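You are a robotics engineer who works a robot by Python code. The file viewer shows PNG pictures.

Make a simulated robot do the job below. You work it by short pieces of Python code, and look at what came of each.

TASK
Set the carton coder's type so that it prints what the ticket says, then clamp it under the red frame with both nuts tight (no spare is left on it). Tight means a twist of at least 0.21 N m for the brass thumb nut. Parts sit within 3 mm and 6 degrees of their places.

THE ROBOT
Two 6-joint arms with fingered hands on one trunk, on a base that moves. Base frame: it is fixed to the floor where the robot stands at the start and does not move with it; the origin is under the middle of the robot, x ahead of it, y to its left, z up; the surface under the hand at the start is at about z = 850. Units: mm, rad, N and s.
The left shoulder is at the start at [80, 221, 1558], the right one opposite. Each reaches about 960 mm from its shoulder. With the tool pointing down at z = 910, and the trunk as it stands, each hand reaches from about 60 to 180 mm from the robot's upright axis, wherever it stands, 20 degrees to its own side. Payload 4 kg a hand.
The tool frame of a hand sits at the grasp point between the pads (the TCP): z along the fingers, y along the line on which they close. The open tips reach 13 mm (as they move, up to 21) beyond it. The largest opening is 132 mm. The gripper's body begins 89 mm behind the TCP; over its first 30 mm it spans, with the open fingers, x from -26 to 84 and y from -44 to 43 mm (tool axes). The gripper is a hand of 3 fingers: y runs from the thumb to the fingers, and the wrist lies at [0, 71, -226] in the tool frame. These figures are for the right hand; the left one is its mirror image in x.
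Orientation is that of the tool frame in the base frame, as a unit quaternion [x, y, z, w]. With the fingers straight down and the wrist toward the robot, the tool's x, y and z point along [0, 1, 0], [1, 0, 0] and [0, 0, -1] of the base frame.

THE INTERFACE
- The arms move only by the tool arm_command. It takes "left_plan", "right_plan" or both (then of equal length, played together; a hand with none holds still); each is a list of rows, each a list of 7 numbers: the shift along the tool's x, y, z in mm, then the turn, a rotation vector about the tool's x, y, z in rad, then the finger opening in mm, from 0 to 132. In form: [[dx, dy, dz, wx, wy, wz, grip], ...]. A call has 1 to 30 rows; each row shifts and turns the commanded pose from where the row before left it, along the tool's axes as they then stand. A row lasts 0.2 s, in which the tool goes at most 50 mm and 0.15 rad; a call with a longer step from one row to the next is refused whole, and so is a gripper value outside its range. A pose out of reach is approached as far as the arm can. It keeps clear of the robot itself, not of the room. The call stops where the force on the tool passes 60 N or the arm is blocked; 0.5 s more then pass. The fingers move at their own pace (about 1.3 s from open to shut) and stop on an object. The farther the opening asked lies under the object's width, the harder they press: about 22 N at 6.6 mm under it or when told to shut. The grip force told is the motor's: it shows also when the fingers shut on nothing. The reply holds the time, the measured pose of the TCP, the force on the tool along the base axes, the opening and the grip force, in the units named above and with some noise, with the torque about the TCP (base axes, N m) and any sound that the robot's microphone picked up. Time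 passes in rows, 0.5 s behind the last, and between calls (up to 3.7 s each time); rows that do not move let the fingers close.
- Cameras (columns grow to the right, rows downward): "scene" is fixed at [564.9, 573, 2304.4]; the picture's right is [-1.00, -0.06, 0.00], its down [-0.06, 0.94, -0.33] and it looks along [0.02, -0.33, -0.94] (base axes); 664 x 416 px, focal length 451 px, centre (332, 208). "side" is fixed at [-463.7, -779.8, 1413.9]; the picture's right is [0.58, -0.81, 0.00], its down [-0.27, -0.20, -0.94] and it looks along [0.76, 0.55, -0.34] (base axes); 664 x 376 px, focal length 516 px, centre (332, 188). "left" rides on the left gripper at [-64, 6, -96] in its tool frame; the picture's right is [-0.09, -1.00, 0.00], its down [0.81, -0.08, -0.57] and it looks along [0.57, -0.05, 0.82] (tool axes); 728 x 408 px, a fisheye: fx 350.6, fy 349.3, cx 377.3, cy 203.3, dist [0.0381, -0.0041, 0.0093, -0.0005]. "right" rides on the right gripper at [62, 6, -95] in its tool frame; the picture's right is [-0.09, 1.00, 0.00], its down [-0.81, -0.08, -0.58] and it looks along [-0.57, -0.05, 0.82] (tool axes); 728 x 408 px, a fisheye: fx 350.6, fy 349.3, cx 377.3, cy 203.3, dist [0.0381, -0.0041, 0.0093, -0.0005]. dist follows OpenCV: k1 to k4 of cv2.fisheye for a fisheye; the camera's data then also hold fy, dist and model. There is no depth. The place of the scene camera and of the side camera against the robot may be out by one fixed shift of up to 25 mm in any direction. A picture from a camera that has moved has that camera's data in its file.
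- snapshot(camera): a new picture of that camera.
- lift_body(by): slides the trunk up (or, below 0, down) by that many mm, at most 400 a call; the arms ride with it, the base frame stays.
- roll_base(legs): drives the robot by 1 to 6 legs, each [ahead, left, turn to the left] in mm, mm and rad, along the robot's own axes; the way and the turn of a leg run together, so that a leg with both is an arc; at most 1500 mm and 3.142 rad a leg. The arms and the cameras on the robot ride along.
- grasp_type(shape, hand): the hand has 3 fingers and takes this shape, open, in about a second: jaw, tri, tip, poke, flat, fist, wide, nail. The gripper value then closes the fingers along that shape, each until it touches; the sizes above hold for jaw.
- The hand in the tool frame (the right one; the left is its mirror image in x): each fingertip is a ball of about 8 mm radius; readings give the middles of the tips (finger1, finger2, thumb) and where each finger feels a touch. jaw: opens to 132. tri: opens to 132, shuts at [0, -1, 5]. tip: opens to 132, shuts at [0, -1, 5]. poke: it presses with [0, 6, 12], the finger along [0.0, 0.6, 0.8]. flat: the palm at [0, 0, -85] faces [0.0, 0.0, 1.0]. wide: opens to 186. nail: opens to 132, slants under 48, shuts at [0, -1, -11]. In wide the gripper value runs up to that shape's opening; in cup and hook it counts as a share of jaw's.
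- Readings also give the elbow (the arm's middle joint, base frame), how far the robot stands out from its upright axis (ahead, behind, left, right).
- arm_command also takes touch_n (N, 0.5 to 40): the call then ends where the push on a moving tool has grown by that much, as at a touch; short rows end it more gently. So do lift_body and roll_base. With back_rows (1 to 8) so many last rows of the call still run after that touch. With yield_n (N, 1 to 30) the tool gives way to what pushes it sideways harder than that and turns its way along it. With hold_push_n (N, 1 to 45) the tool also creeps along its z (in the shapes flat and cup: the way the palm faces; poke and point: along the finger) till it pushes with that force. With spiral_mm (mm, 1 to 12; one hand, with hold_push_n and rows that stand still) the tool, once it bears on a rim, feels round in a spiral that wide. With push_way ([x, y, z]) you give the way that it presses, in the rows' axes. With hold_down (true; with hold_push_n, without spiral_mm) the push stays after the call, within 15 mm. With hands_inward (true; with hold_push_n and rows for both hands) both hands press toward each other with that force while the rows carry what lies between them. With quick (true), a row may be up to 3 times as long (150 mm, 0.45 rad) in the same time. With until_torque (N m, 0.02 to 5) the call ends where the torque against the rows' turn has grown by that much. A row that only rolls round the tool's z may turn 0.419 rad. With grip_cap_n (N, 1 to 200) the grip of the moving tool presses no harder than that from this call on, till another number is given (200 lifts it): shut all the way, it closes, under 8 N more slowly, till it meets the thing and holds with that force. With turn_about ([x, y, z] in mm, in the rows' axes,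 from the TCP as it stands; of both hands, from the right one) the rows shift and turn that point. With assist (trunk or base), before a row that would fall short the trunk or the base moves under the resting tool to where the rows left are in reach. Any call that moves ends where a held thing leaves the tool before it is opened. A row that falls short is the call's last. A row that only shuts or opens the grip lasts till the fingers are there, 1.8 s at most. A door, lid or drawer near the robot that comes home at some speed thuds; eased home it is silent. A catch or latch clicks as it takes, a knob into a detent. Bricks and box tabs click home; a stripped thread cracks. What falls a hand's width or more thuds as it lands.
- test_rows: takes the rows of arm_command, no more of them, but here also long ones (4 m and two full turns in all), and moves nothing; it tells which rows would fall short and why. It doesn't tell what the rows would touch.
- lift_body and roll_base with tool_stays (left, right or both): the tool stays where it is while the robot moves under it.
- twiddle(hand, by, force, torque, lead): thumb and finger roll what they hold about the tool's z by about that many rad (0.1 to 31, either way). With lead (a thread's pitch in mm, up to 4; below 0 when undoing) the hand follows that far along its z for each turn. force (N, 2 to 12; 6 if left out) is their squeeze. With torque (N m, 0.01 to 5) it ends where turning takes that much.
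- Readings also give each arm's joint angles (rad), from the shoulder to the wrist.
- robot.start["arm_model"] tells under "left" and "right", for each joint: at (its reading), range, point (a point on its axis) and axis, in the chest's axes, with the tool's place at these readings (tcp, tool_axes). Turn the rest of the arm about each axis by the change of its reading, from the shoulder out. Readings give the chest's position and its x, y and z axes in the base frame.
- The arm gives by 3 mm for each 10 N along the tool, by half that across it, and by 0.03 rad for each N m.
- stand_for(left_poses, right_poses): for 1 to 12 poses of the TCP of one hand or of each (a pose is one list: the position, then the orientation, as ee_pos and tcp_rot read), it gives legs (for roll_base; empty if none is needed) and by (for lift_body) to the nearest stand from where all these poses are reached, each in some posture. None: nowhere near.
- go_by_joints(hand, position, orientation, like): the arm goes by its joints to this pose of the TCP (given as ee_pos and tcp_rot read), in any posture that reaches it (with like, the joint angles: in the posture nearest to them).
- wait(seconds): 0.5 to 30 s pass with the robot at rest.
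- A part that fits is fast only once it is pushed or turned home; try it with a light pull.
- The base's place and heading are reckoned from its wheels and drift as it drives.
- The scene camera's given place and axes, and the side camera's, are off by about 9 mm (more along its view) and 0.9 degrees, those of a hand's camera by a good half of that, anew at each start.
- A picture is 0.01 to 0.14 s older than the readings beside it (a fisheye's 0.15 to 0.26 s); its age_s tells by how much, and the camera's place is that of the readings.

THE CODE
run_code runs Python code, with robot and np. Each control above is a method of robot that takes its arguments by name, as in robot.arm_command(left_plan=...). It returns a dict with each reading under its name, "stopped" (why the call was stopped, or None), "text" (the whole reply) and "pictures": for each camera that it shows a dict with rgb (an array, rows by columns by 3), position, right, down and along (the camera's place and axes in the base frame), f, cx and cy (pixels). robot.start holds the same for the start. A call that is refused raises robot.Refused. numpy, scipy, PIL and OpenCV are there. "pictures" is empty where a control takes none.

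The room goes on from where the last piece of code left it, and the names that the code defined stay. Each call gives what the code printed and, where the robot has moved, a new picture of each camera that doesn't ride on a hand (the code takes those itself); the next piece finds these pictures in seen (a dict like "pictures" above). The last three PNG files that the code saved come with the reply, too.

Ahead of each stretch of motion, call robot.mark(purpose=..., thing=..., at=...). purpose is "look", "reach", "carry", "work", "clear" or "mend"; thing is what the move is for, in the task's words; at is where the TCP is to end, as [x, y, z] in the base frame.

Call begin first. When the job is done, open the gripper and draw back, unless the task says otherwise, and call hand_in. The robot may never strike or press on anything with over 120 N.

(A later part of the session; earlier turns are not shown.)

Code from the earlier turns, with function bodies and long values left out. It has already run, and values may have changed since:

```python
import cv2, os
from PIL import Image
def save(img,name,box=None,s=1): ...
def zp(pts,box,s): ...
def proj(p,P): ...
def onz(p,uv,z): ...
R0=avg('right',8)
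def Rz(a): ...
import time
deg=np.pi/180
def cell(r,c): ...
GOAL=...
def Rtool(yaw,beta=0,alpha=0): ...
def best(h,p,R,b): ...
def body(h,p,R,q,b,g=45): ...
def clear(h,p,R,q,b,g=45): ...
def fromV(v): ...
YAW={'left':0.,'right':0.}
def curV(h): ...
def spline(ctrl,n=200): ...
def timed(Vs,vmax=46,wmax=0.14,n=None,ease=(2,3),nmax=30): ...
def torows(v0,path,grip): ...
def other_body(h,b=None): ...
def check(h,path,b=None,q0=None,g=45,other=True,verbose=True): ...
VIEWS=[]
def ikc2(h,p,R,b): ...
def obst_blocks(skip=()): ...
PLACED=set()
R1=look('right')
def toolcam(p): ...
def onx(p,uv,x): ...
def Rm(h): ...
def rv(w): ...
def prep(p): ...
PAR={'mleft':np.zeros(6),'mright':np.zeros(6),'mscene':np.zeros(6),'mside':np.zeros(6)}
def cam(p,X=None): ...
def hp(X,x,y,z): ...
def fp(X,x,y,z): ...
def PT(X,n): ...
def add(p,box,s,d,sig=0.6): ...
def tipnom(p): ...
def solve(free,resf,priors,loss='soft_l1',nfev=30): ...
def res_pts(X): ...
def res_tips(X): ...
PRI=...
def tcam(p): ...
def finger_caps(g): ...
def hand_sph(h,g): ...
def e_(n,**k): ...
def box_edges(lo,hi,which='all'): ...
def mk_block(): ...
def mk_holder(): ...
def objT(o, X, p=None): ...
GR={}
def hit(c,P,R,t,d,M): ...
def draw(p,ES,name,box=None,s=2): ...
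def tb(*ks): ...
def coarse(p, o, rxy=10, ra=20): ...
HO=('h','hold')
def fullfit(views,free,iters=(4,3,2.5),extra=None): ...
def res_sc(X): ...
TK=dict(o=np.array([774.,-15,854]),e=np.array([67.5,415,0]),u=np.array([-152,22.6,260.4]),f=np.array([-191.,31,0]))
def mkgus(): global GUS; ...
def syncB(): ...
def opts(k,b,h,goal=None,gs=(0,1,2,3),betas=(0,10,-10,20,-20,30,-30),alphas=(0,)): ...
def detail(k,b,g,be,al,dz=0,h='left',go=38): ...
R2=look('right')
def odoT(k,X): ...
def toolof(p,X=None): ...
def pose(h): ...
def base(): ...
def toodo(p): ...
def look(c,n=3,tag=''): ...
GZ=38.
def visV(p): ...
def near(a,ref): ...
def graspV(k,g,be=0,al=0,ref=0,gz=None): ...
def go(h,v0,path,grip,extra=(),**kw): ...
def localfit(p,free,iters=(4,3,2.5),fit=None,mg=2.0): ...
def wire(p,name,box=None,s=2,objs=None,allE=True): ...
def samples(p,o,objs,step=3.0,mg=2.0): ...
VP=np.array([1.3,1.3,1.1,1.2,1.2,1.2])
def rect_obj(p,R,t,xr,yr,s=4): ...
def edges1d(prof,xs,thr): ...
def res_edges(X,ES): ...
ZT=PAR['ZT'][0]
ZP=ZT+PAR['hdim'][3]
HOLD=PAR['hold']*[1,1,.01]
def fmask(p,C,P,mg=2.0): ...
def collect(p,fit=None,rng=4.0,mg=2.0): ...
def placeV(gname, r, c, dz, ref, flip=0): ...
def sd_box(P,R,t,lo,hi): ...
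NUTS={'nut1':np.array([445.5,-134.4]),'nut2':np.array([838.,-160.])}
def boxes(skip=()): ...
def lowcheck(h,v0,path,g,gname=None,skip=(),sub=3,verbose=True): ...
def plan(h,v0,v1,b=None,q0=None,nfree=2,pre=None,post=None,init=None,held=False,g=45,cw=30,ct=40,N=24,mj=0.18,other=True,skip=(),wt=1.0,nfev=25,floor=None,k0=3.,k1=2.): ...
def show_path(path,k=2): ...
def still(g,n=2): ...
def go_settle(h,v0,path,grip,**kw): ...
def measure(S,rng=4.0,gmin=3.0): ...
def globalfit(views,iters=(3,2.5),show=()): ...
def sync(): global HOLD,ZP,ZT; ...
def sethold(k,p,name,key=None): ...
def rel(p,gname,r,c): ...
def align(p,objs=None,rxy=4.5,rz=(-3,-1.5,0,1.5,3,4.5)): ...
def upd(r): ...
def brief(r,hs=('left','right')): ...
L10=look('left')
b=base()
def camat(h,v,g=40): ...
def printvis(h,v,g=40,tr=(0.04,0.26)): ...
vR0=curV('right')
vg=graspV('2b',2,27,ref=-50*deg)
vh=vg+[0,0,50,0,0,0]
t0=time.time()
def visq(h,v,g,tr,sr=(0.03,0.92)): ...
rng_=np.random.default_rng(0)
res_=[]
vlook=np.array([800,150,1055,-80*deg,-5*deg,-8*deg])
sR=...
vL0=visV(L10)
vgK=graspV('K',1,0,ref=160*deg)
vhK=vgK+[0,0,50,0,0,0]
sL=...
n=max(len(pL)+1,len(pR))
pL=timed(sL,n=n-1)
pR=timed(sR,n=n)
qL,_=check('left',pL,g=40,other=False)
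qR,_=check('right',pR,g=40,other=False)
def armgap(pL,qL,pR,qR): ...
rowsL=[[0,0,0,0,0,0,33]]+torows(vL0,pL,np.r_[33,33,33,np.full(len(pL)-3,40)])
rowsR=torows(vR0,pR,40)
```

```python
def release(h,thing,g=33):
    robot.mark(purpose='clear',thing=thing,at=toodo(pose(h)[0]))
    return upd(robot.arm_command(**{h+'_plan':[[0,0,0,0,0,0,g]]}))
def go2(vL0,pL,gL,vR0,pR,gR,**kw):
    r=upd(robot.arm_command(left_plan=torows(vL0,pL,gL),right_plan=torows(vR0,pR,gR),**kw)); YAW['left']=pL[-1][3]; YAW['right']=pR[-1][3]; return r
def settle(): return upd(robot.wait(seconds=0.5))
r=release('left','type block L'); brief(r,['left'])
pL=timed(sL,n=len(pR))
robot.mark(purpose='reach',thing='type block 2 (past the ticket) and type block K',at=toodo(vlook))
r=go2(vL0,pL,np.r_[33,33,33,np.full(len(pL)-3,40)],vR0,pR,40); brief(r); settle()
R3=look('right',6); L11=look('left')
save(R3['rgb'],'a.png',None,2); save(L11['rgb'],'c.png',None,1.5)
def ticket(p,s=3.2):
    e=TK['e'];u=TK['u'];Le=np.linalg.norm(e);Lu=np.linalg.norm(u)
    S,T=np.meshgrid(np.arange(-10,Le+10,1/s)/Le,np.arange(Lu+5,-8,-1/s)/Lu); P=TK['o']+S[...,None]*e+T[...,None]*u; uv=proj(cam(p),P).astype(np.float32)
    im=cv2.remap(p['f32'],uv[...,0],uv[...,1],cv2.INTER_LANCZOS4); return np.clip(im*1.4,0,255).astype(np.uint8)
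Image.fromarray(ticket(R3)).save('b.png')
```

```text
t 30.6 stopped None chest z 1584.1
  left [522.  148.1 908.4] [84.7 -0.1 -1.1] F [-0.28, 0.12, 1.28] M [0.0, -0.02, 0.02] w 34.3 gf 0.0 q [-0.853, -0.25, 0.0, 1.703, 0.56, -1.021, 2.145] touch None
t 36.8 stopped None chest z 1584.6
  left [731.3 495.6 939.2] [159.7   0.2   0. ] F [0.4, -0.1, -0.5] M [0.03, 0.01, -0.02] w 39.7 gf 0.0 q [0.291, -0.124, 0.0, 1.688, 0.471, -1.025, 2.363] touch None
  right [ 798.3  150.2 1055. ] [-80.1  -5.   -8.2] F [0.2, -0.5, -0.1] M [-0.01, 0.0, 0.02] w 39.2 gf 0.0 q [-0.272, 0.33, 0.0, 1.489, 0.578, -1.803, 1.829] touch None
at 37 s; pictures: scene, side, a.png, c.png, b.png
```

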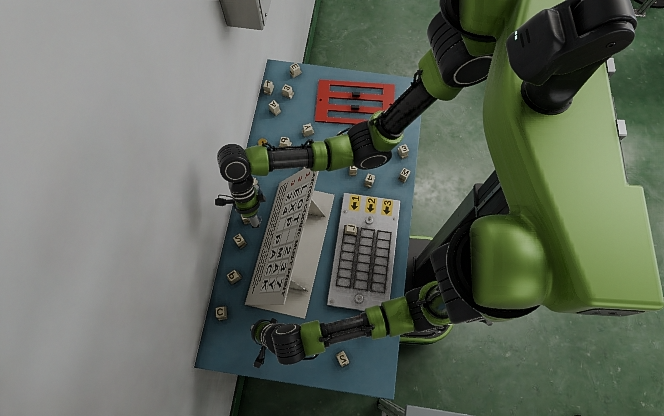

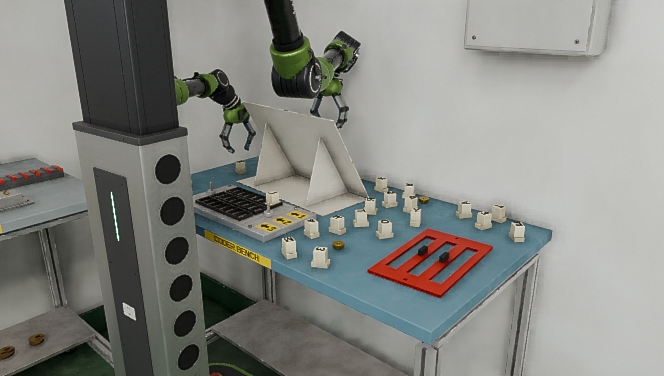

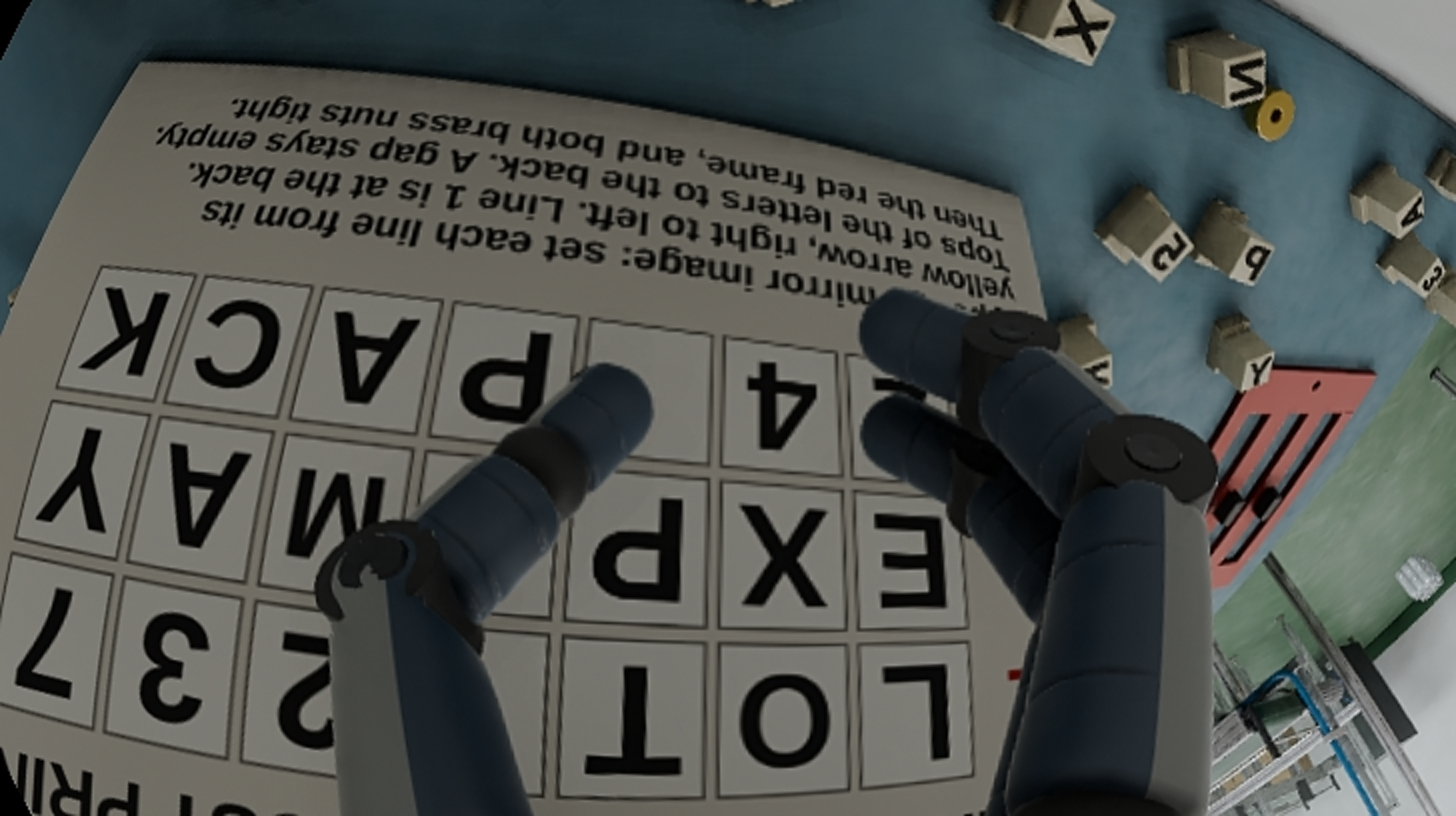

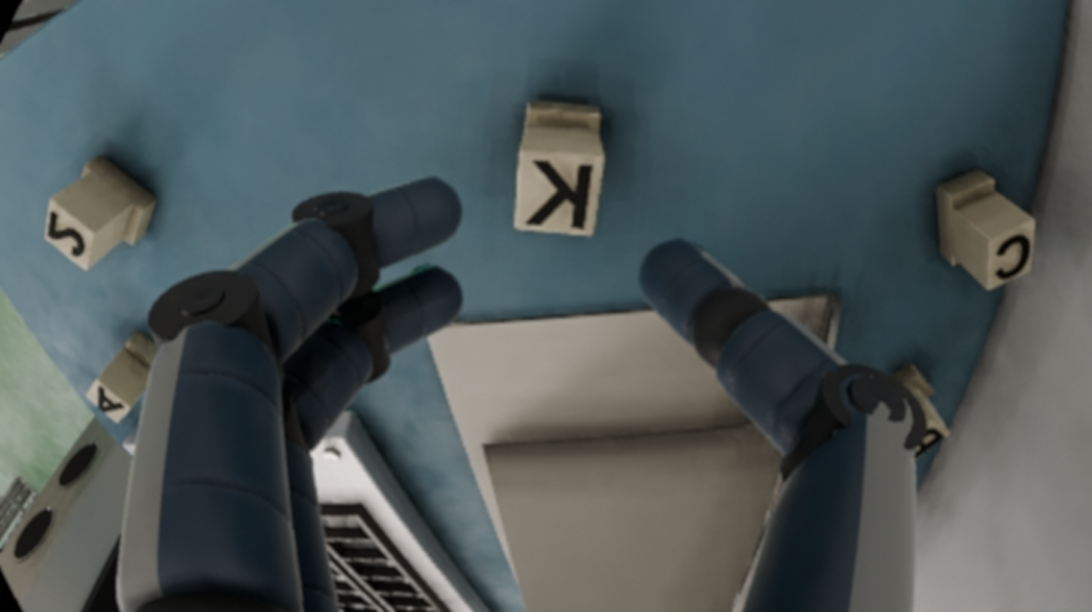

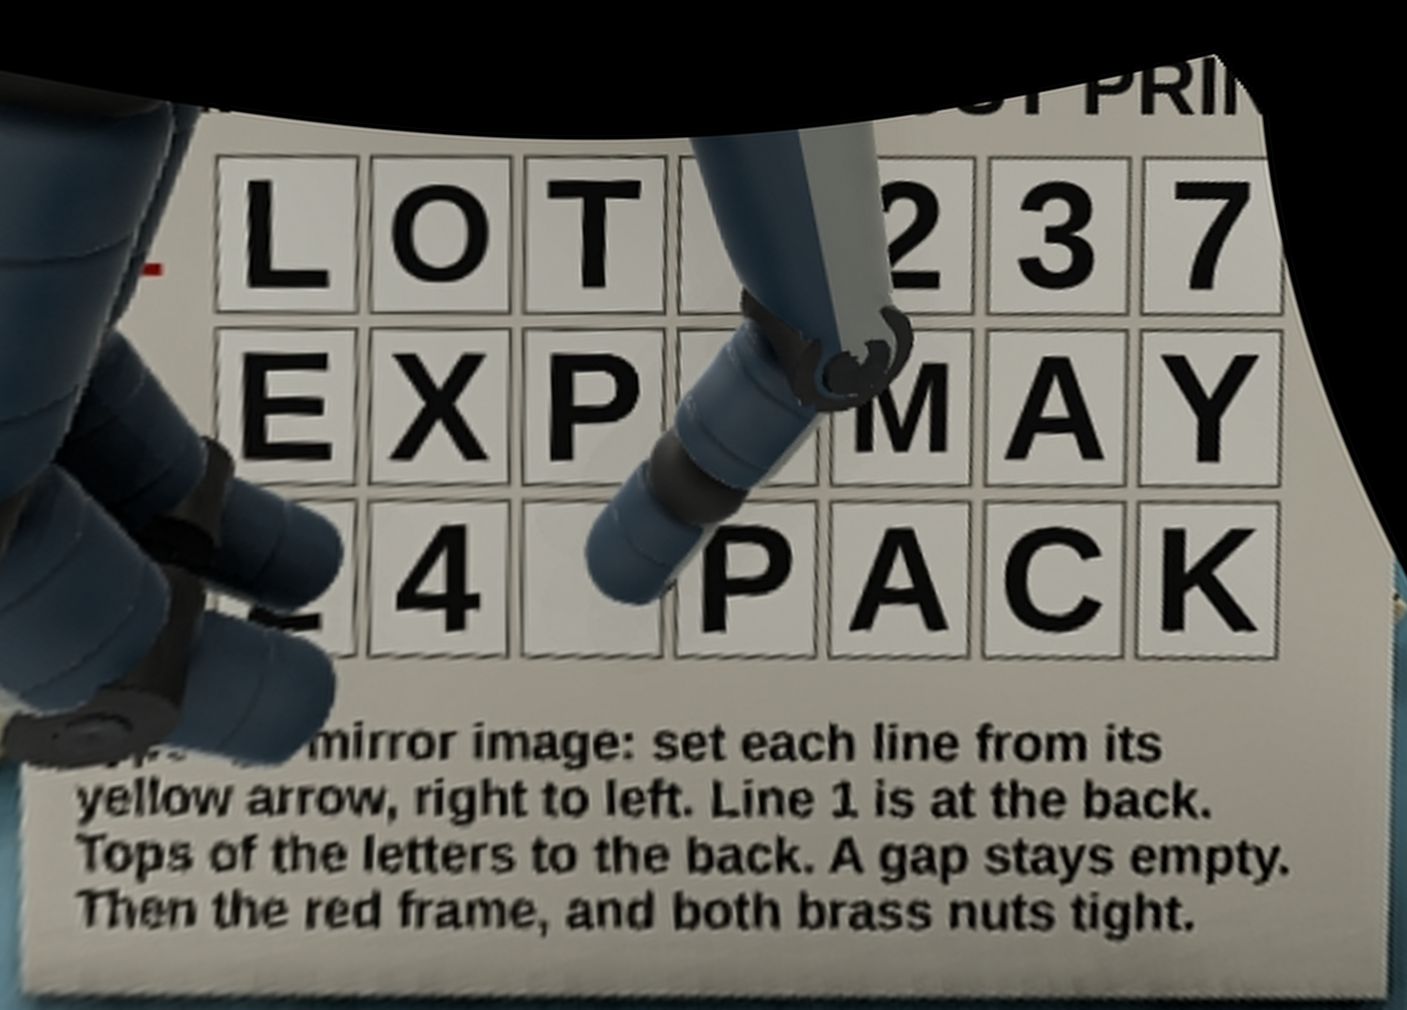

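```python
def face(p,k,level=0,s=8,half=17):
    q=PAR['b_'+k]; im,_,_=rect_obj(p,Rz(q[2]/100),np.array([q[0],q[1],(ZP if level else ZT)+PAR['bdim'][4]]),(-half,half),(-half,half),s)
    im=np.ascontiguousarray(np.clip(im*200/np.percentile(im,90),0,255).astype(np.uint8)); cv2.putText(im,k,(2,14),0,0.5,(255,0,0),1); return im
def seek(p,k,rxy=7,ra=15):
    o=('b','b_'+k,0); q=PAR['b_'+k].copy(); s=coarse(p,o,rxy=rxy,ra=ra); PRI['b_'+k]=(PAR['b_'+k].copy(),np.array([5,5,15.])); print('  ',k,'score',s,'shift',(PAR['b_'+k]-q).round(1)); return s
R3['objs']=tb('X','N','s5','P1','Y','A1')
for k in ('X','N','s5'): seek(R3,k)
ES,sd=localfit(R3,['b_X','b_N','b_s5',R3['id']]); print(PAR[R3['id']].round(1),PAR['b_X'],PAR['b_N'])
NUTS['nut2']=onz(cam(R3),zp([1276,116],(0,0),2),ZT+14)[:2]; print(NUTS,onz(cam(R2),zp([934,558],(0,0),2),ZT+14))
P=onz(cam(R3),zp([[1260,4],[1440,118]],(0,0),2),ZT); print('wall',P[:,0]-915-0.0933*P[:,1])
L11['objs']=tb('K','C','2a')
for k in ('K','C'): seek(L11,k,5,10)
ES2,sd=localfit(L11,['b_K','b_C',L11['id']]); print(PAR[L11['id']].round(1),PAR['b_K'],PAR['b_C'])
P=onz(cam(L11),zp([[1066,20],[1040,150],[990,330],[925,470]],(0,0),1.5),ZT); print('wall',P[:,0]-915-0.0933*P[:,1])
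draw(R3,ES,'a.png',(470,0,728,220),4)
Image.fromarray(np.hstack([face(R3,'X'),face(R3,'s5'),face(R1,'3'),face(L11,'K'),face(L11,'C'),face(R0,'O')])).save('b.png'); syncB()
```

```text
X score 0.69 shift [-2.   3.   8.7]
   N score 0.65 shift [-0.8 -0.8  0. ]
   s5 score 0.64 shift [ 1.8 -2.   0. ]
    ('b', 'b_X', 0) 41 / 42 median px 0.23 inl 0.98
    ('b', 'b_N', 0) 54 / 60 median px 0.21 inl 0.96
    ('b', 'b_s5', 0) 54 / 55 median px 0.19 inl 0.94
    ('b', 'b_P1', 0) 39 / 48 median px 0.26 inl 0.82
    ('b', 'b_Y', 0) 27 / 35 median px 0.42 inl 0.96
    ('b', 'b_A1', 0) 36 / 38 median px 0.21 inl 0.89
[ 0.2  0.3 -0.2  0.2  1.1 -0.6] [ 8.63976748e+02 -3.12427620e-01  1.36434178e+02] [ 862.3823812  -100.77707346  197.84501793]
{'nut1': array([ 445.5, -134.4]), 'nut2': array([ 846.29640881, -160.28841553])} [ 845.76503291 -159.37176203  864.5399361 ]
wall [-0.78583916  0.61993353]
   K score 0.68 shift [ 0.  -2.5  0. ]
   C score 0.54 shift [ 1.2 -2.5  8.7]
    ('b', 'b_K', 0) 105 / 106 median px 0.22 inl 0.96
    ('b', 'b_C', 0) 96 / 104 median px 0.27 inl 0.83
    ('b', 'b_2a', 0) 99 / 101 median px 0.23 inl 0.98
[ 1.1  1.7  0.  -0.  -0.1 -1.1] [733.56160104 493.33078065 120.42241816] [908.45864432 427.92658152 177.12688942]
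wall [ 2.1772504  -0.94380493  0.85194289 -3.15447708]
at 37 s; pictures: a.png, b.png
```

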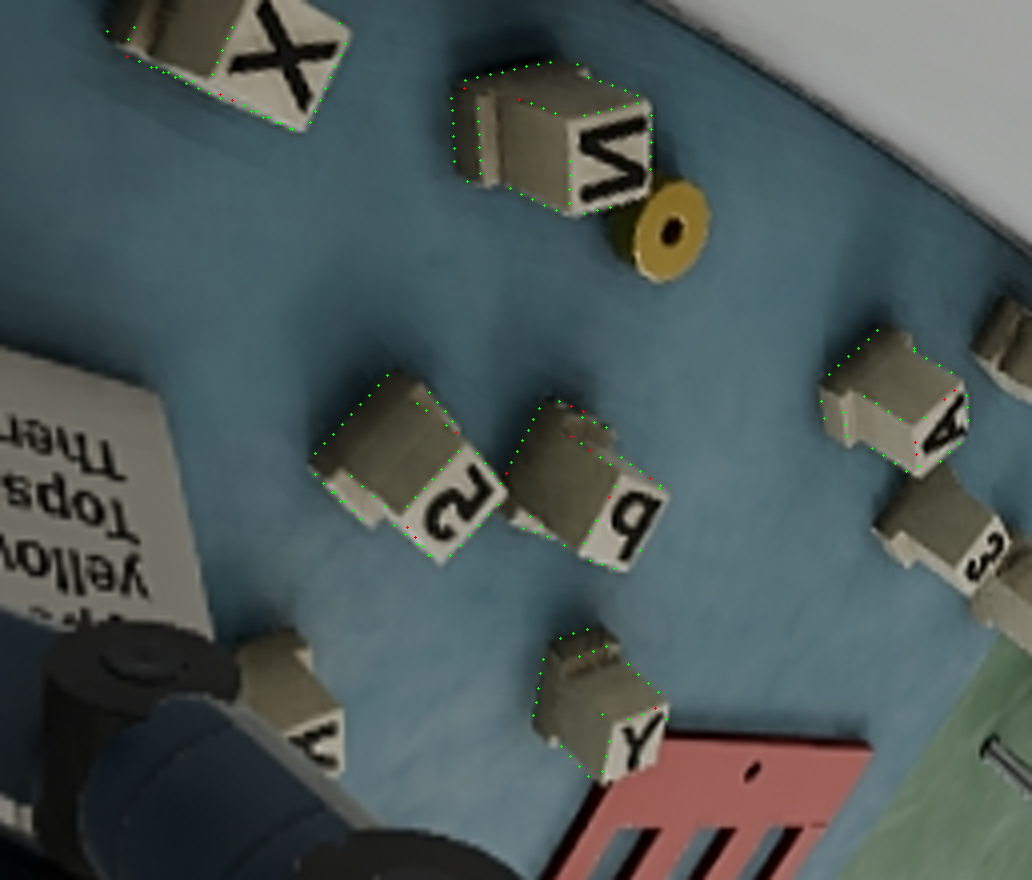

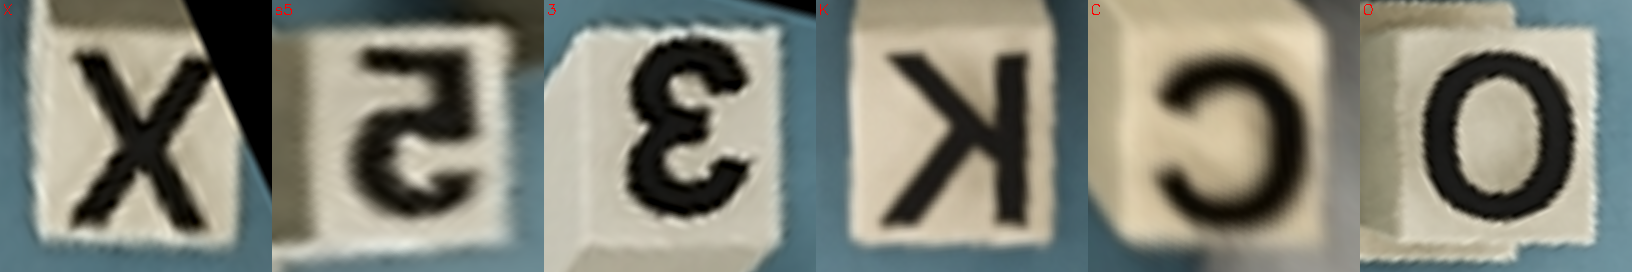

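```python
PAR['b_2b'][:2]+=[-1,2]; syncB()
vR0=visV(R3); vg=graspV('2b',2,27,ref=-50*deg); vh=vg+[0,0,46,0,0,0]
sR=plan('right',vR0,vh,post=[-8,-8,35],g=38,nfree=1,other=False,cw=30,ct=40,floor=915); pR=timed(sR,vmax=32)
qR,_=check('right',pR,g=38,other=False); lowcheck('right',vR0,pR,38); show_path(pR)
vL0=visV(L11); vgK=graspV('K',1,0,ref=vL0[3]); pL=timed(spline([vL0,vgK+[0,0,22,0,0,0],vgK]),n=len(pR)); check('left',pL,g=40,other=False); lowcheck('left',vL0,pL,40)
print(vgK-vL0)
rowsL=torows(vL0,pL,40)+[[0,0,0,0,0,0,12]]; rowsR=torows(vR0,pR,38)+[[0,0,0,0,0,0,38]]
print(robot.test_rows(left_plan=rowsL,right_plan=rowsR)['text'])
```

```text
right rows 14 joint margins [1.39 1.5  0.85 2.03 0.17 1.14] max dq [0.05 0.05 0.09 0.04 0.06 0.17] 
  clear wall/ticket/column/table/other [ 13.  24. 131.  62. 999.] at [13 13  0 13  0] q end [-0.19  0.42  0.    0.89  0.83 -1.41  0.7 ]
  near: {}
[[799, 161, 1055, -79, -6, -8], [790, 210, 1064, -74, -9, -5], [784, 270, 1069, -66, -11, -1], [804, 295, 1041, -56, -2, 2], [835, 261, 1002, -52, 11, 2], [862, 222, 964, -50, 21, 1], [877, 201, 937, -50, 26, 0], [880, 200, 930, -50, 27, 0]]
left rows 14 joint margins [1.57 1.02 0.88 2.34 0.98 0.65] max dq [0.01 0.   0.02 0.   0.01 0.01] 
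  clear wall/ticket/column/table/other [164.  28.  88.  25. 999.] at [13  8  0 13  0] q end [ 0.29 -0.1   0.    1.52  0.52 -0.9   2.27]
  near: {('hand', 'K'): (7.9, 11.3)}
[ 3.29287354e-01 -2.16461500e+00 -5.06731613e+01 -7.60124652e-03
 -3.18809251e-03 -1.73007276e-04]
every row is in reach
left fingertips at the last pose, as now bent (base frame): [[708.0, 509.0, 884.0], [699.0, 487.0, 884.0], [757.0, 478.0, 885.0]]
right fingertips at the last pose, as now bent (base frame): [[904.0, 180.0, 933.0], [887.0, 166.0, 922.0], [858.0, 216.0, 928.0]]
at 37 s; pictures: scene, side
```

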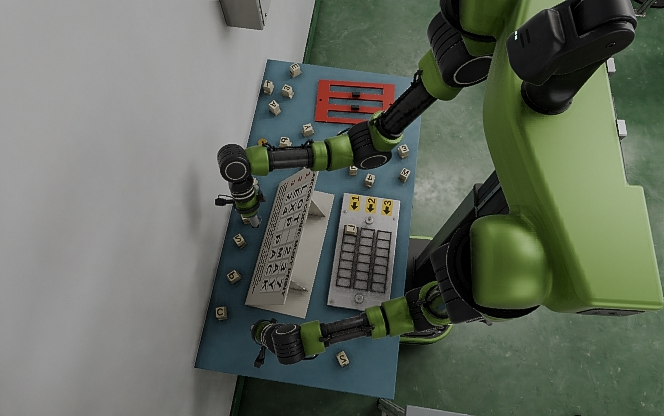

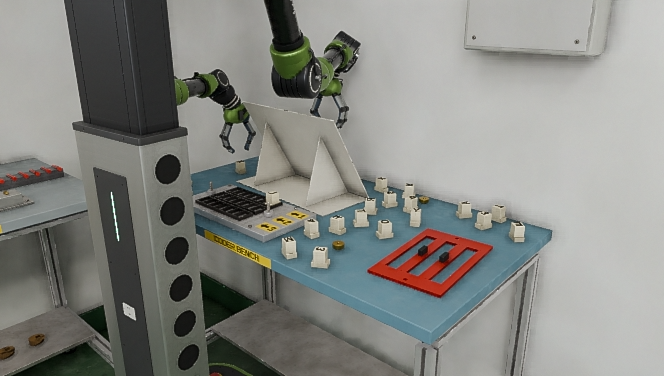

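```python
for mid in ([835,180,1020,-66*deg,10*deg,-6*deg],[830,185,1015,-68*deg,8*deg,-4*deg]):
    sR=spline([vR0,np.array(mid),vh+[-10,-6,30,0,-2*deg,-1*deg],vh]); pR=timed(sR,vmax=30,wmax=0.11); qR,cl=check('right',pR,g=38,other=False); print(cl[:,:2].round().T)
```

```text
right rows 11 joint margins [1.58 1.45 0.85 2.03 0.22 1.2 ] max dq [0.02 0.03 0.12 0.05 0.05 0.16] 
  clear wall/ticket/column/table/other [ 13.  23. 129.  62. 999.] at [10  9  3 10  0] q end [-0.19  0.42  0.    0.89  0.83 -1.41  0.7 ]
[[33. 33. 33. 33. 32. 31. 29. 26. 21. 16. 13.]
 [63. 61. 57. 52. 47. 41. 34. 28. 24. 23. 24.]]
right rows 10 joint margins [1.58 1.45 0.85 2.03 0.23 1.2 ] max dq [0.02 0.03 0.11 0.05 0.06 0.17] 
  clear wall/ticket/column/table/other [ 13.  23. 130.  62. 999.] at [9 8 3 9 0] q end [-0.19  0.42  0.    0.89  0.83 -1.41  0.7 ]
[[33. 33. 33. 32. 31. 29. 26. 22. 16. 13.]
 [63. 59. 54. 49. 43. 35. 28. 24. 23. 24.]]
at 37 s; pictures: none, as the robot has not moved
```

```python
pL=timed(spline([vL0,vgK+[0,0,22,0,0,0],vgK]),n=len(pR))
rowsL=torows(vL0,pL,40)+[[0,0,0,0,0,0,12]]; rowsR=torows(vR0,pR,38)+[[0,0,0,0,0,0,38]]
robot.mark(purpose='reach',thing='type block K and type block 2',at=toodo(vgK))
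r=upd(robot.arm_command(left_plan=rowsL,right_plan=rowsR,grip_cap_n=12)); YAW['right']=vh[3]; brief(r)
R4=look('right'); L12=look('left')
R4['objs']=tb('2b','U','P2')
for k in ('2b','P2'): seek(R4,k)
ES,sd=localfit(R4,['b_2b','b_P2','b_U',R4['id']]); print(PAR[R4['id']].round(1),PAR['b_2b'],PAR['b_P2'],PAR['b_U']); draw(R4,ES,'a.png')
def gripfit(p,k,prev,others):
    # block in the closed fingers, still standing on the table
    key='b_%sg'%k; PAR[key]=PAR['b_'+k].copy(); PRI[key]=(PAR[key].copy(),np.array([3,3,8.])); o=('b',key,0); p['objs']=[o]+others
    PAR[p['id']]=np.zeros(6); t,R=toolof(p); vg=CMD[p['cam']]; PAR[p['id']][:3]=vg[:3]-t; PRI[p['id']]=(PAR[p['id']].copy(),np.array([.7,.7,.5,1.2,1.2,1.2]))
    for rng in (4,3,2.5):
        ES=[measure(samples(p,o,p['objs'],mg=-1),rng)]+(collect(p,fit=others,rng=rng) if others else [])
        solve([key,p['id']],lambda X:res_edges(X,ES)*0.6,PRI,nfev=8)
    r=res_edges(PAR,ES[:1])*ES[0]['sig']; sethold(k,p,'g_'+k,key); print('in hand',k,PAR['g_'+k][:3].round(2),'px',np.median(np.abs(r)).round(2),(np.abs(r)<1).mean().round(2),len(r),'moved',(PAR[key]-PAR['b_'+k]).round(1),'tool-cmd',(visV(p)-CMD[p['cam']])[:3].round(1)); return ES
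CMD={'left':vgK,'right':vh}
ES=gripfit(L12,'K',L11,tb('2a','C')); draw(L12,ES,'b.png',None,1.5)
Image.fromarray(np.hstack([face(R4,'2b'),face(R4,'P2'),face(R4,'U')])).save('c.png')
```

```text
t 40.7 stopped None chest z 1584.6
  left [733.8 494.4 887.2] [ 1.592e+02 -3.000e-01 -1.000e-01] F [-0.4, 0.6, -0.4] M [-0.02, 0.0, 0.0] w 22.0 gf 11.5 q [0.283, -0.096, 0.0, 1.504, 0.518, -0.883, 2.269] touch [[-12.8, 14.6, 5.1], [11.8, 14.0, 5.3], [0.0, -11.0, 4.2]]
  right [879.8 196.9 932.6] [-50.1  26.9  -0.1] F [0.0, 0.8, 0.6] M [0.02, 0.0, 0.04] w 37.5 gf 0.2 q [-0.188, 0.417, 0.0, 0.904, 0.829, -1.408, 0.705] touch None
   2b score 0.69 shift [-0.8 -2.   0. ]
   P2 score 0.64 shift [-3.2  3.  -8.7]
    ('b', 'b_2b', 0) 107 / 109 median px 0.3 inl 0.89
    ('b', 'b_U', 0) 40 / 43 median px 0.19 inl 0.98
    ('b', 'b_P2', 0) 103 / 114 median px 0.26 inl 0.87
[ 0.  -0.  -0.3  0.8 -0.4 -0. ] [879.86303245 199.93495396 227.4413332 ] [883.57178688 319.52519911  69.21941286] [868.59768289 117.23344121 195.13422563]
in hand K [0.82 0.98 5.54] px 0.75 0.66 135 moved [-1.  -0.1 -3.7] tool-cmd [ 0.7  0.1 -2.5]
at 41 s; pictures: scene, side, a.png, b.png, c.png
```

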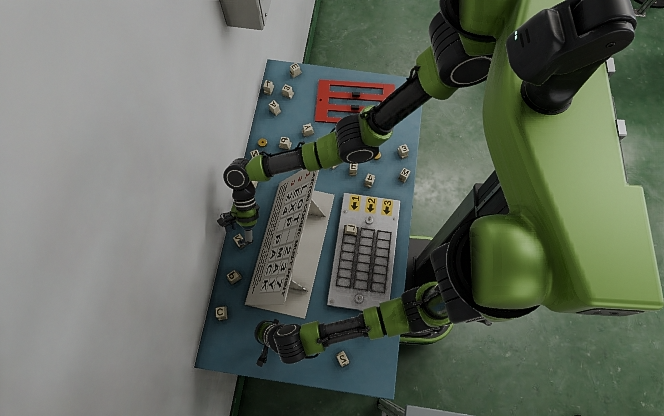

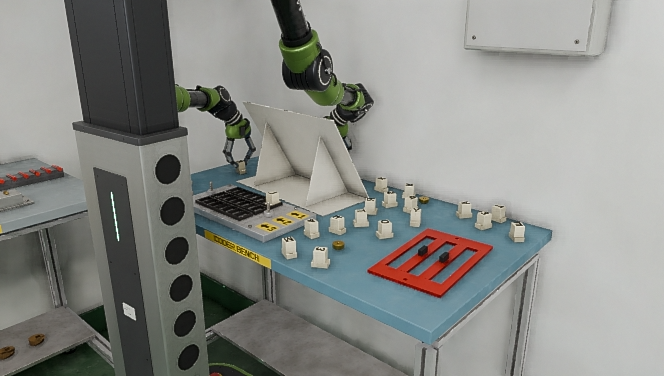

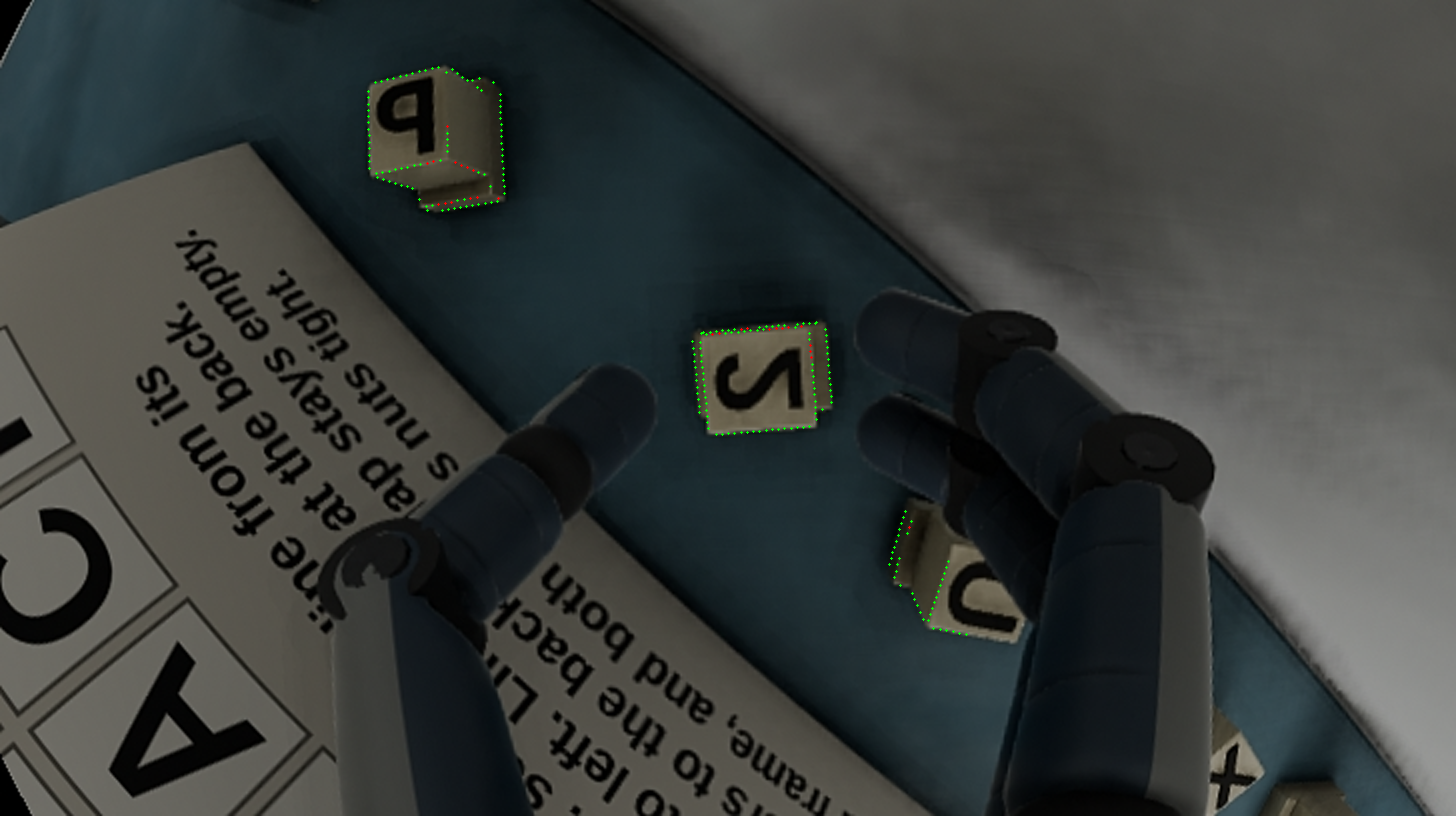

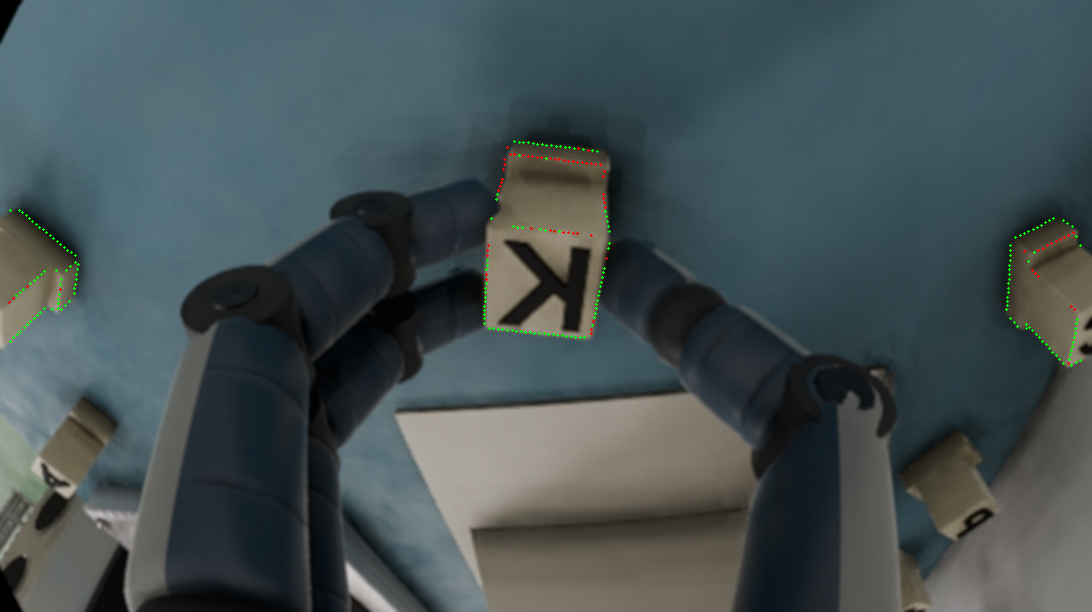

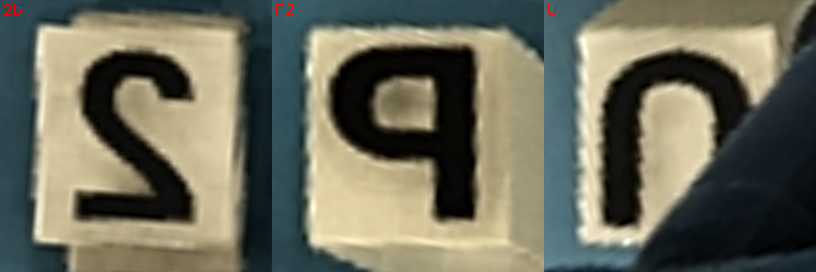

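```python
def inhand(p,k,extra_objs=(),key=None,R0_=None):
    # in-hand pose from a picture with the fingers closed
    name='g_'+k; q=PAR['b_'+k]; t,R=fromV(CMD[p['cam']]); Rb=Rz(q[2]/100); GR[name]=R.T@Rb; PAR[name]=np.r_[R.T@(np.array([q[0],q[1],ZT+30])-t),0,0,0]
    PRI[name]=(PAR[name].copy(),np.array([1.5,1.5,1.2,4,.4,4])); o=('g',name); p['objs']=[o]+list(extra_objs)
    ES,sd=localfit(p,[name],fit=[o],iters=(5,3,2.5)); print('   in hand',k,PAR[name].round(2),'from',PRI[name][0][:3].round(2))
    PRI[name]=(PAR[name].copy(),np.array([.5,.7,.3,2,.25,1.5])); return ES
PAR[L12['id']]=np.zeros(6); PRI[L12['id']]=(0,VP)
ES=inhand(L12,'K'); draw(L12,ES,'a.png',(280,60,460,240),4)
vL0=CMD['left'].copy(); v1=placeV('g_K',3,7,17,85*deg)
sL=plan('left',vL0,v1,pre=[0,0,70],post=[0,0,45],held=True,g=25,nfree=2,other=False,ct=45); pL=timed(sL)
qL,_=check('left',pL,g=25,other=False); lowcheck('left',vL0,pL,25,'g_K',skip=('K',)); show_path(pL)
vR0=visV(R4); vg=graspV('2b',2,27,ref=vR0[3]); print(vg-vR0)
pR=timed(spline([vR0,vg+[0,0,22,0,0,0],vg]),vmax=14); qR,_=check('right',pR,g=38,other=False); lowcheck('right',vR0,pR,38)
P=onz(cam(R4),zp([[605,8],[900,235],[1300,645]],(0,0),2),ZT); print('wall',P[:,0]-915-0.0933*P[:,1])
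```

```text
('g', 'g_K') 146 / 155 median px 0.24 inl 0.8
   in hand K [ 0.66  0.67  5.18  5.56 -0.02  0.51] from [-0.  -0.6  8. ]
left rows 16 joint margins [1.36 0.4  0.3  2.2  0.27 0.7 ] max dq [0.17 0.1  0.11 0.07 0.21 0.11] 
  clear wall/ticket/column/table/other [167.  29.  20.  39. 999.] at [0 0 7 0 0] q end [-0.45 -0.73  0.    2.03  0.67 -1.14  1.7 ]
  near: {('load', 'walls'): (6.0, 16.0)}
[[732, 494, 903, 159, 0, 0], [715, 518, 968, 155, 2, -2], [663, 545, 1026, 144, 6, -7], [602, 490, 1037, 133, 5, -12], [552, 421, 1025, 122, 3, -14], [499, 365, 1002, 108, 1, -11], [455, 335, 971, 93, 0, -7], [432, 325, 931, 85, 0, -3], [431, 325, 921, 85, 0, -3]]
[-1.19558338e+00  3.55230866e-02 -4.89536945e+01  6.86996148e-03
 -2.29953735e-03  4.11882601e-03]
right rows 6 joint margins [1.68 1.57 0.51 1.99 0.61 2.31] max dq [0.   0.03 0.09 0.01 0.04 0.05] 
  clear wall/ticket/column/table/other [ 14.  22. 139.  16. 999.] at [0 1 0 5 0] q end [-0.19  0.53  0.    0.55  0.87 -1.26  0.52]
  near: {('hand', '2b'): (5.9, 4.3)}
wall [2.19951302 4.02366538 4.14585803]
at 41 s; pictures: a.png
```

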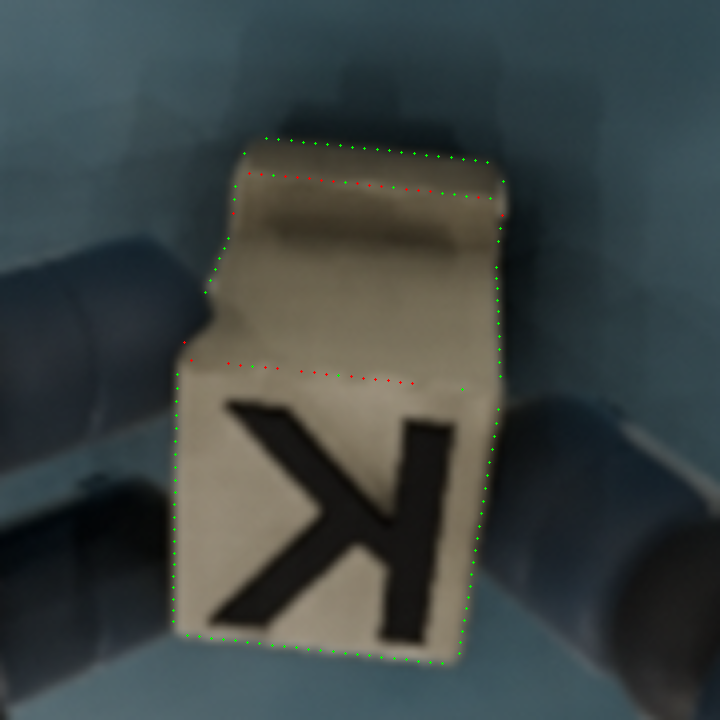

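```python
def d_col(P,b):
    Q=(P-np.array([b[0],b[1],0]))@Rz(b[2]); d=np.maximum(np.maximum(np.array([-160,-92])-Q[:,:2],Q[:,:2]-np.array([-36,92])),0)
    return np.linalg.norm(d,axis=1)+8
def graspV(k,g,be=0,al=0,ref=0,gz=None):
    q=PAR['b_'+k]; R=Rtool(q[2]/100+g*np.pi/2,be*deg,al*deg)
    gz=GZ-9*abs(np.sin(be*deg))-12*abs(np.sin(al*deg)) if gz is None else gz
    c=np.array([q[0],q[1],ZT+gz-4.5]); return np.r_[c-R@np.array([0,0.3,4.5]),near(q[2]/100+g*np.pi/2,ref),be*deg,al*deg]
sL=plan('left',vL0,v1,pre=[0,0,70],post=[0,0,45],held=True,g=25,init=[[650,520,975,140*deg,0,0],[520,400,975,110*deg,0,0]],other=False,ct=38,wt=2); pL=timed(sL)
qL,_=check('left',pL,g=25,other=False); lowcheck('left',vL0,pL,25,'g_K',skip=('K',)); show_path(pL)
vg=graspV('2b',2,27,ref=vR0[3]); n=len(pL)
pR=timed(spline([vR0,vg+[0,0,22,0,0,0],vg]),n=n)
rowsL=torows(vL0,pL,12)+[[0,0,0,0,0,0,12]]; rowsR=torows(vR0,pR,38)+[[0,0,0,0,0,0,12]]
print(robot.test_rows(left_plan=rowsL,right_plan=rowsR)['text'][:200])
```

```text
left rows 15 joint margins [1.35 0.41 0.39 2.17 0.36 0.71] max dq [0.19 0.09 0.1  0.07 0.2  0.13] 
  clear wall/ticket/column/table/other [167.  29.  24.  39. 999.] at [0 0 8 0 0] q end [-0.45 -0.73  0.    2.03  0.67 -1.14  1.7 ]
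  near: {('load', 'walls'): (6.0, 15.0)}
[[733, 494, 903, 159, 0, 0], [715, 517, 964, 152, 2, 0], [673, 526, 989, 137, 3, 0], [621, 477, 996, 122, 3, -1], [565, 414, 993, 109, 2, -2], [500, 361, 981, 97, 1, -3], [442, 329, 949, 87, 0, -3], [431, 325, 921, 85, 0, -3]]
every row is in reach
left fingertips at the last pose, as now bent (base frame): [[442.0, 336.0, 916.0], [418.0, 338.0, 916.0], [427.0, 300.0, 916.0]]
right fingertips at the last pose, as now bent (
at 41 s; pictures: scene, side
```

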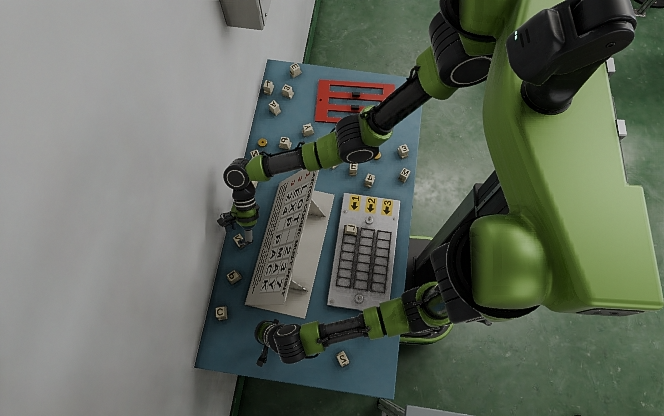

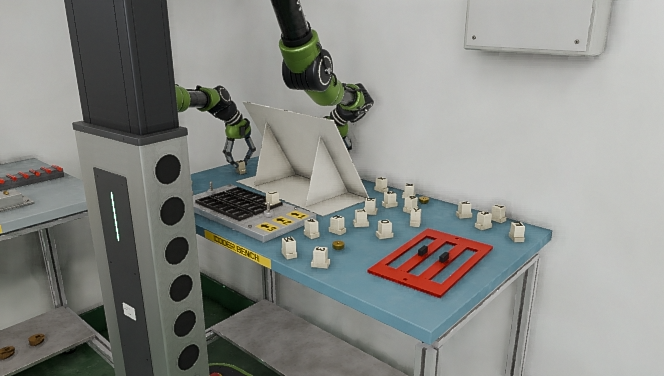

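```python
def heldV(h,k):
    v=CMD[h].copy(); p,R=fromV(v); v[2]=ZT+30-(R@PAR['g_'+k][:3])[2]; return v
def hoverfit(p,k,rc,iters=(3,2.5,2)):
    name='g_'+k; p['objs']=[HO,('g',name)]+[('b','b_'+j,1) for j in PLACED]
    print('   align',align(p,[HO]+[('b','b_'+j,1) for j in PLACED]))
    for j in PLACED: PRI['b_'+j]=(np.r_[cell(*GOAL[j])[:2],HOLD[2]*100],np.array([.5,.3,1.]))
    for rng in iters:
        ES=collect(p,rng=rng); solve([name,p['id']]+['b_'+j for j in PLACED],lambda X:res_edges(X,ES)*0.6,PRI,nfev=6)
    out=[]
    for e in ES:
        r=res_edges(PAR,[e])*e['sig']
        if len(r): out.append('%s %d/%d %.2f'%(e['o'][1],len(r),e['tot'],np.median(np.abs(r))))
    print('  ',out); print('   view',PAR[p['id']].round(1),'hand',PAR[name].round(2),'block vs pocket',rel(p,name,*rc)); return ES
vL0=heldV('left','K'); print(vL0)
pL[0,2]-=2
rowsL=torows(vL0,pL,12)+[[0,0,0,0,0,0,12]]
robot.mark(purpose='carry',thing='type block K',at=toodo(v1))
r=upd(robot.arm_command(left_plan=rowsL,right_plan=rowsR,grip_cap_n=12)); YAW['left']=v1[3]; CMD={'left':v1,'right':vg}; brief(r)
L13=look('left'); R5=look('right')
ES=hoverfit(L13,'K',(3,7)); draw(L13,ES,'a.png')
ES=inhand(R5,'2b'); draw(R5,ES,'b.png',(290,100,470,280),5)
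```

```text
[733.00146418 493.5458311  885.71603863   2.77502051   0.
   0.        ]
t 45.0 stopped None chest z 1584.1
  left [432.2 324.2 922.8] [85.3  0.  -3.3] F [0.3, 0.2, -0.1] M [0.01, 0.02, 0.02] w 22.0 gf 12.4 q [-0.454, -0.724, 0.0, 2.032, 0.66, -1.138, 1.712] touch [[-12.0, 12.3, 4.5], [12.0, 13.5, 4.9], [-0.3, -11.6, 4.2]]
  right [876.6 198.8 882.6] [-49.7  26.9  -0.2] F [0.6, 0.5, 0.7] M [-0.01, -0.03, -0.01] w 25.5 gf 11.9 q [-0.19, 0.552, 0.0, 0.51, 0.878, -1.244, 0.503] touch [[11.7, 14.8, 4.9], [-10.8, 14.6, 4.2], [0.4, -12.4, 3.4]]
   align (array([-1.5 ,  0.75, -3.  ]), 21.5)
   ['hold 279/462 0.44', 'g_K 136/156 0.40']
   view [-3.1  0.1 -2.8  2.  -2.8  1.1] hand [ 0.67 -0.32  5.23  2.54 -0.08 -1.03] block vs pocket (array([-4.13, -0.74, 16.26]), array([ 2.15, -0.52,  1.62]))
    ('g', 'g_2b') 113 / 136 median px 0.29 inl 0.96
   in hand 2b [ 0.52  0.6   2.07 -2.06  0.3  -2.17] from [0.27 0.3  3.98]
at 45 s; pictures: scene, side, a.png, b.png
```

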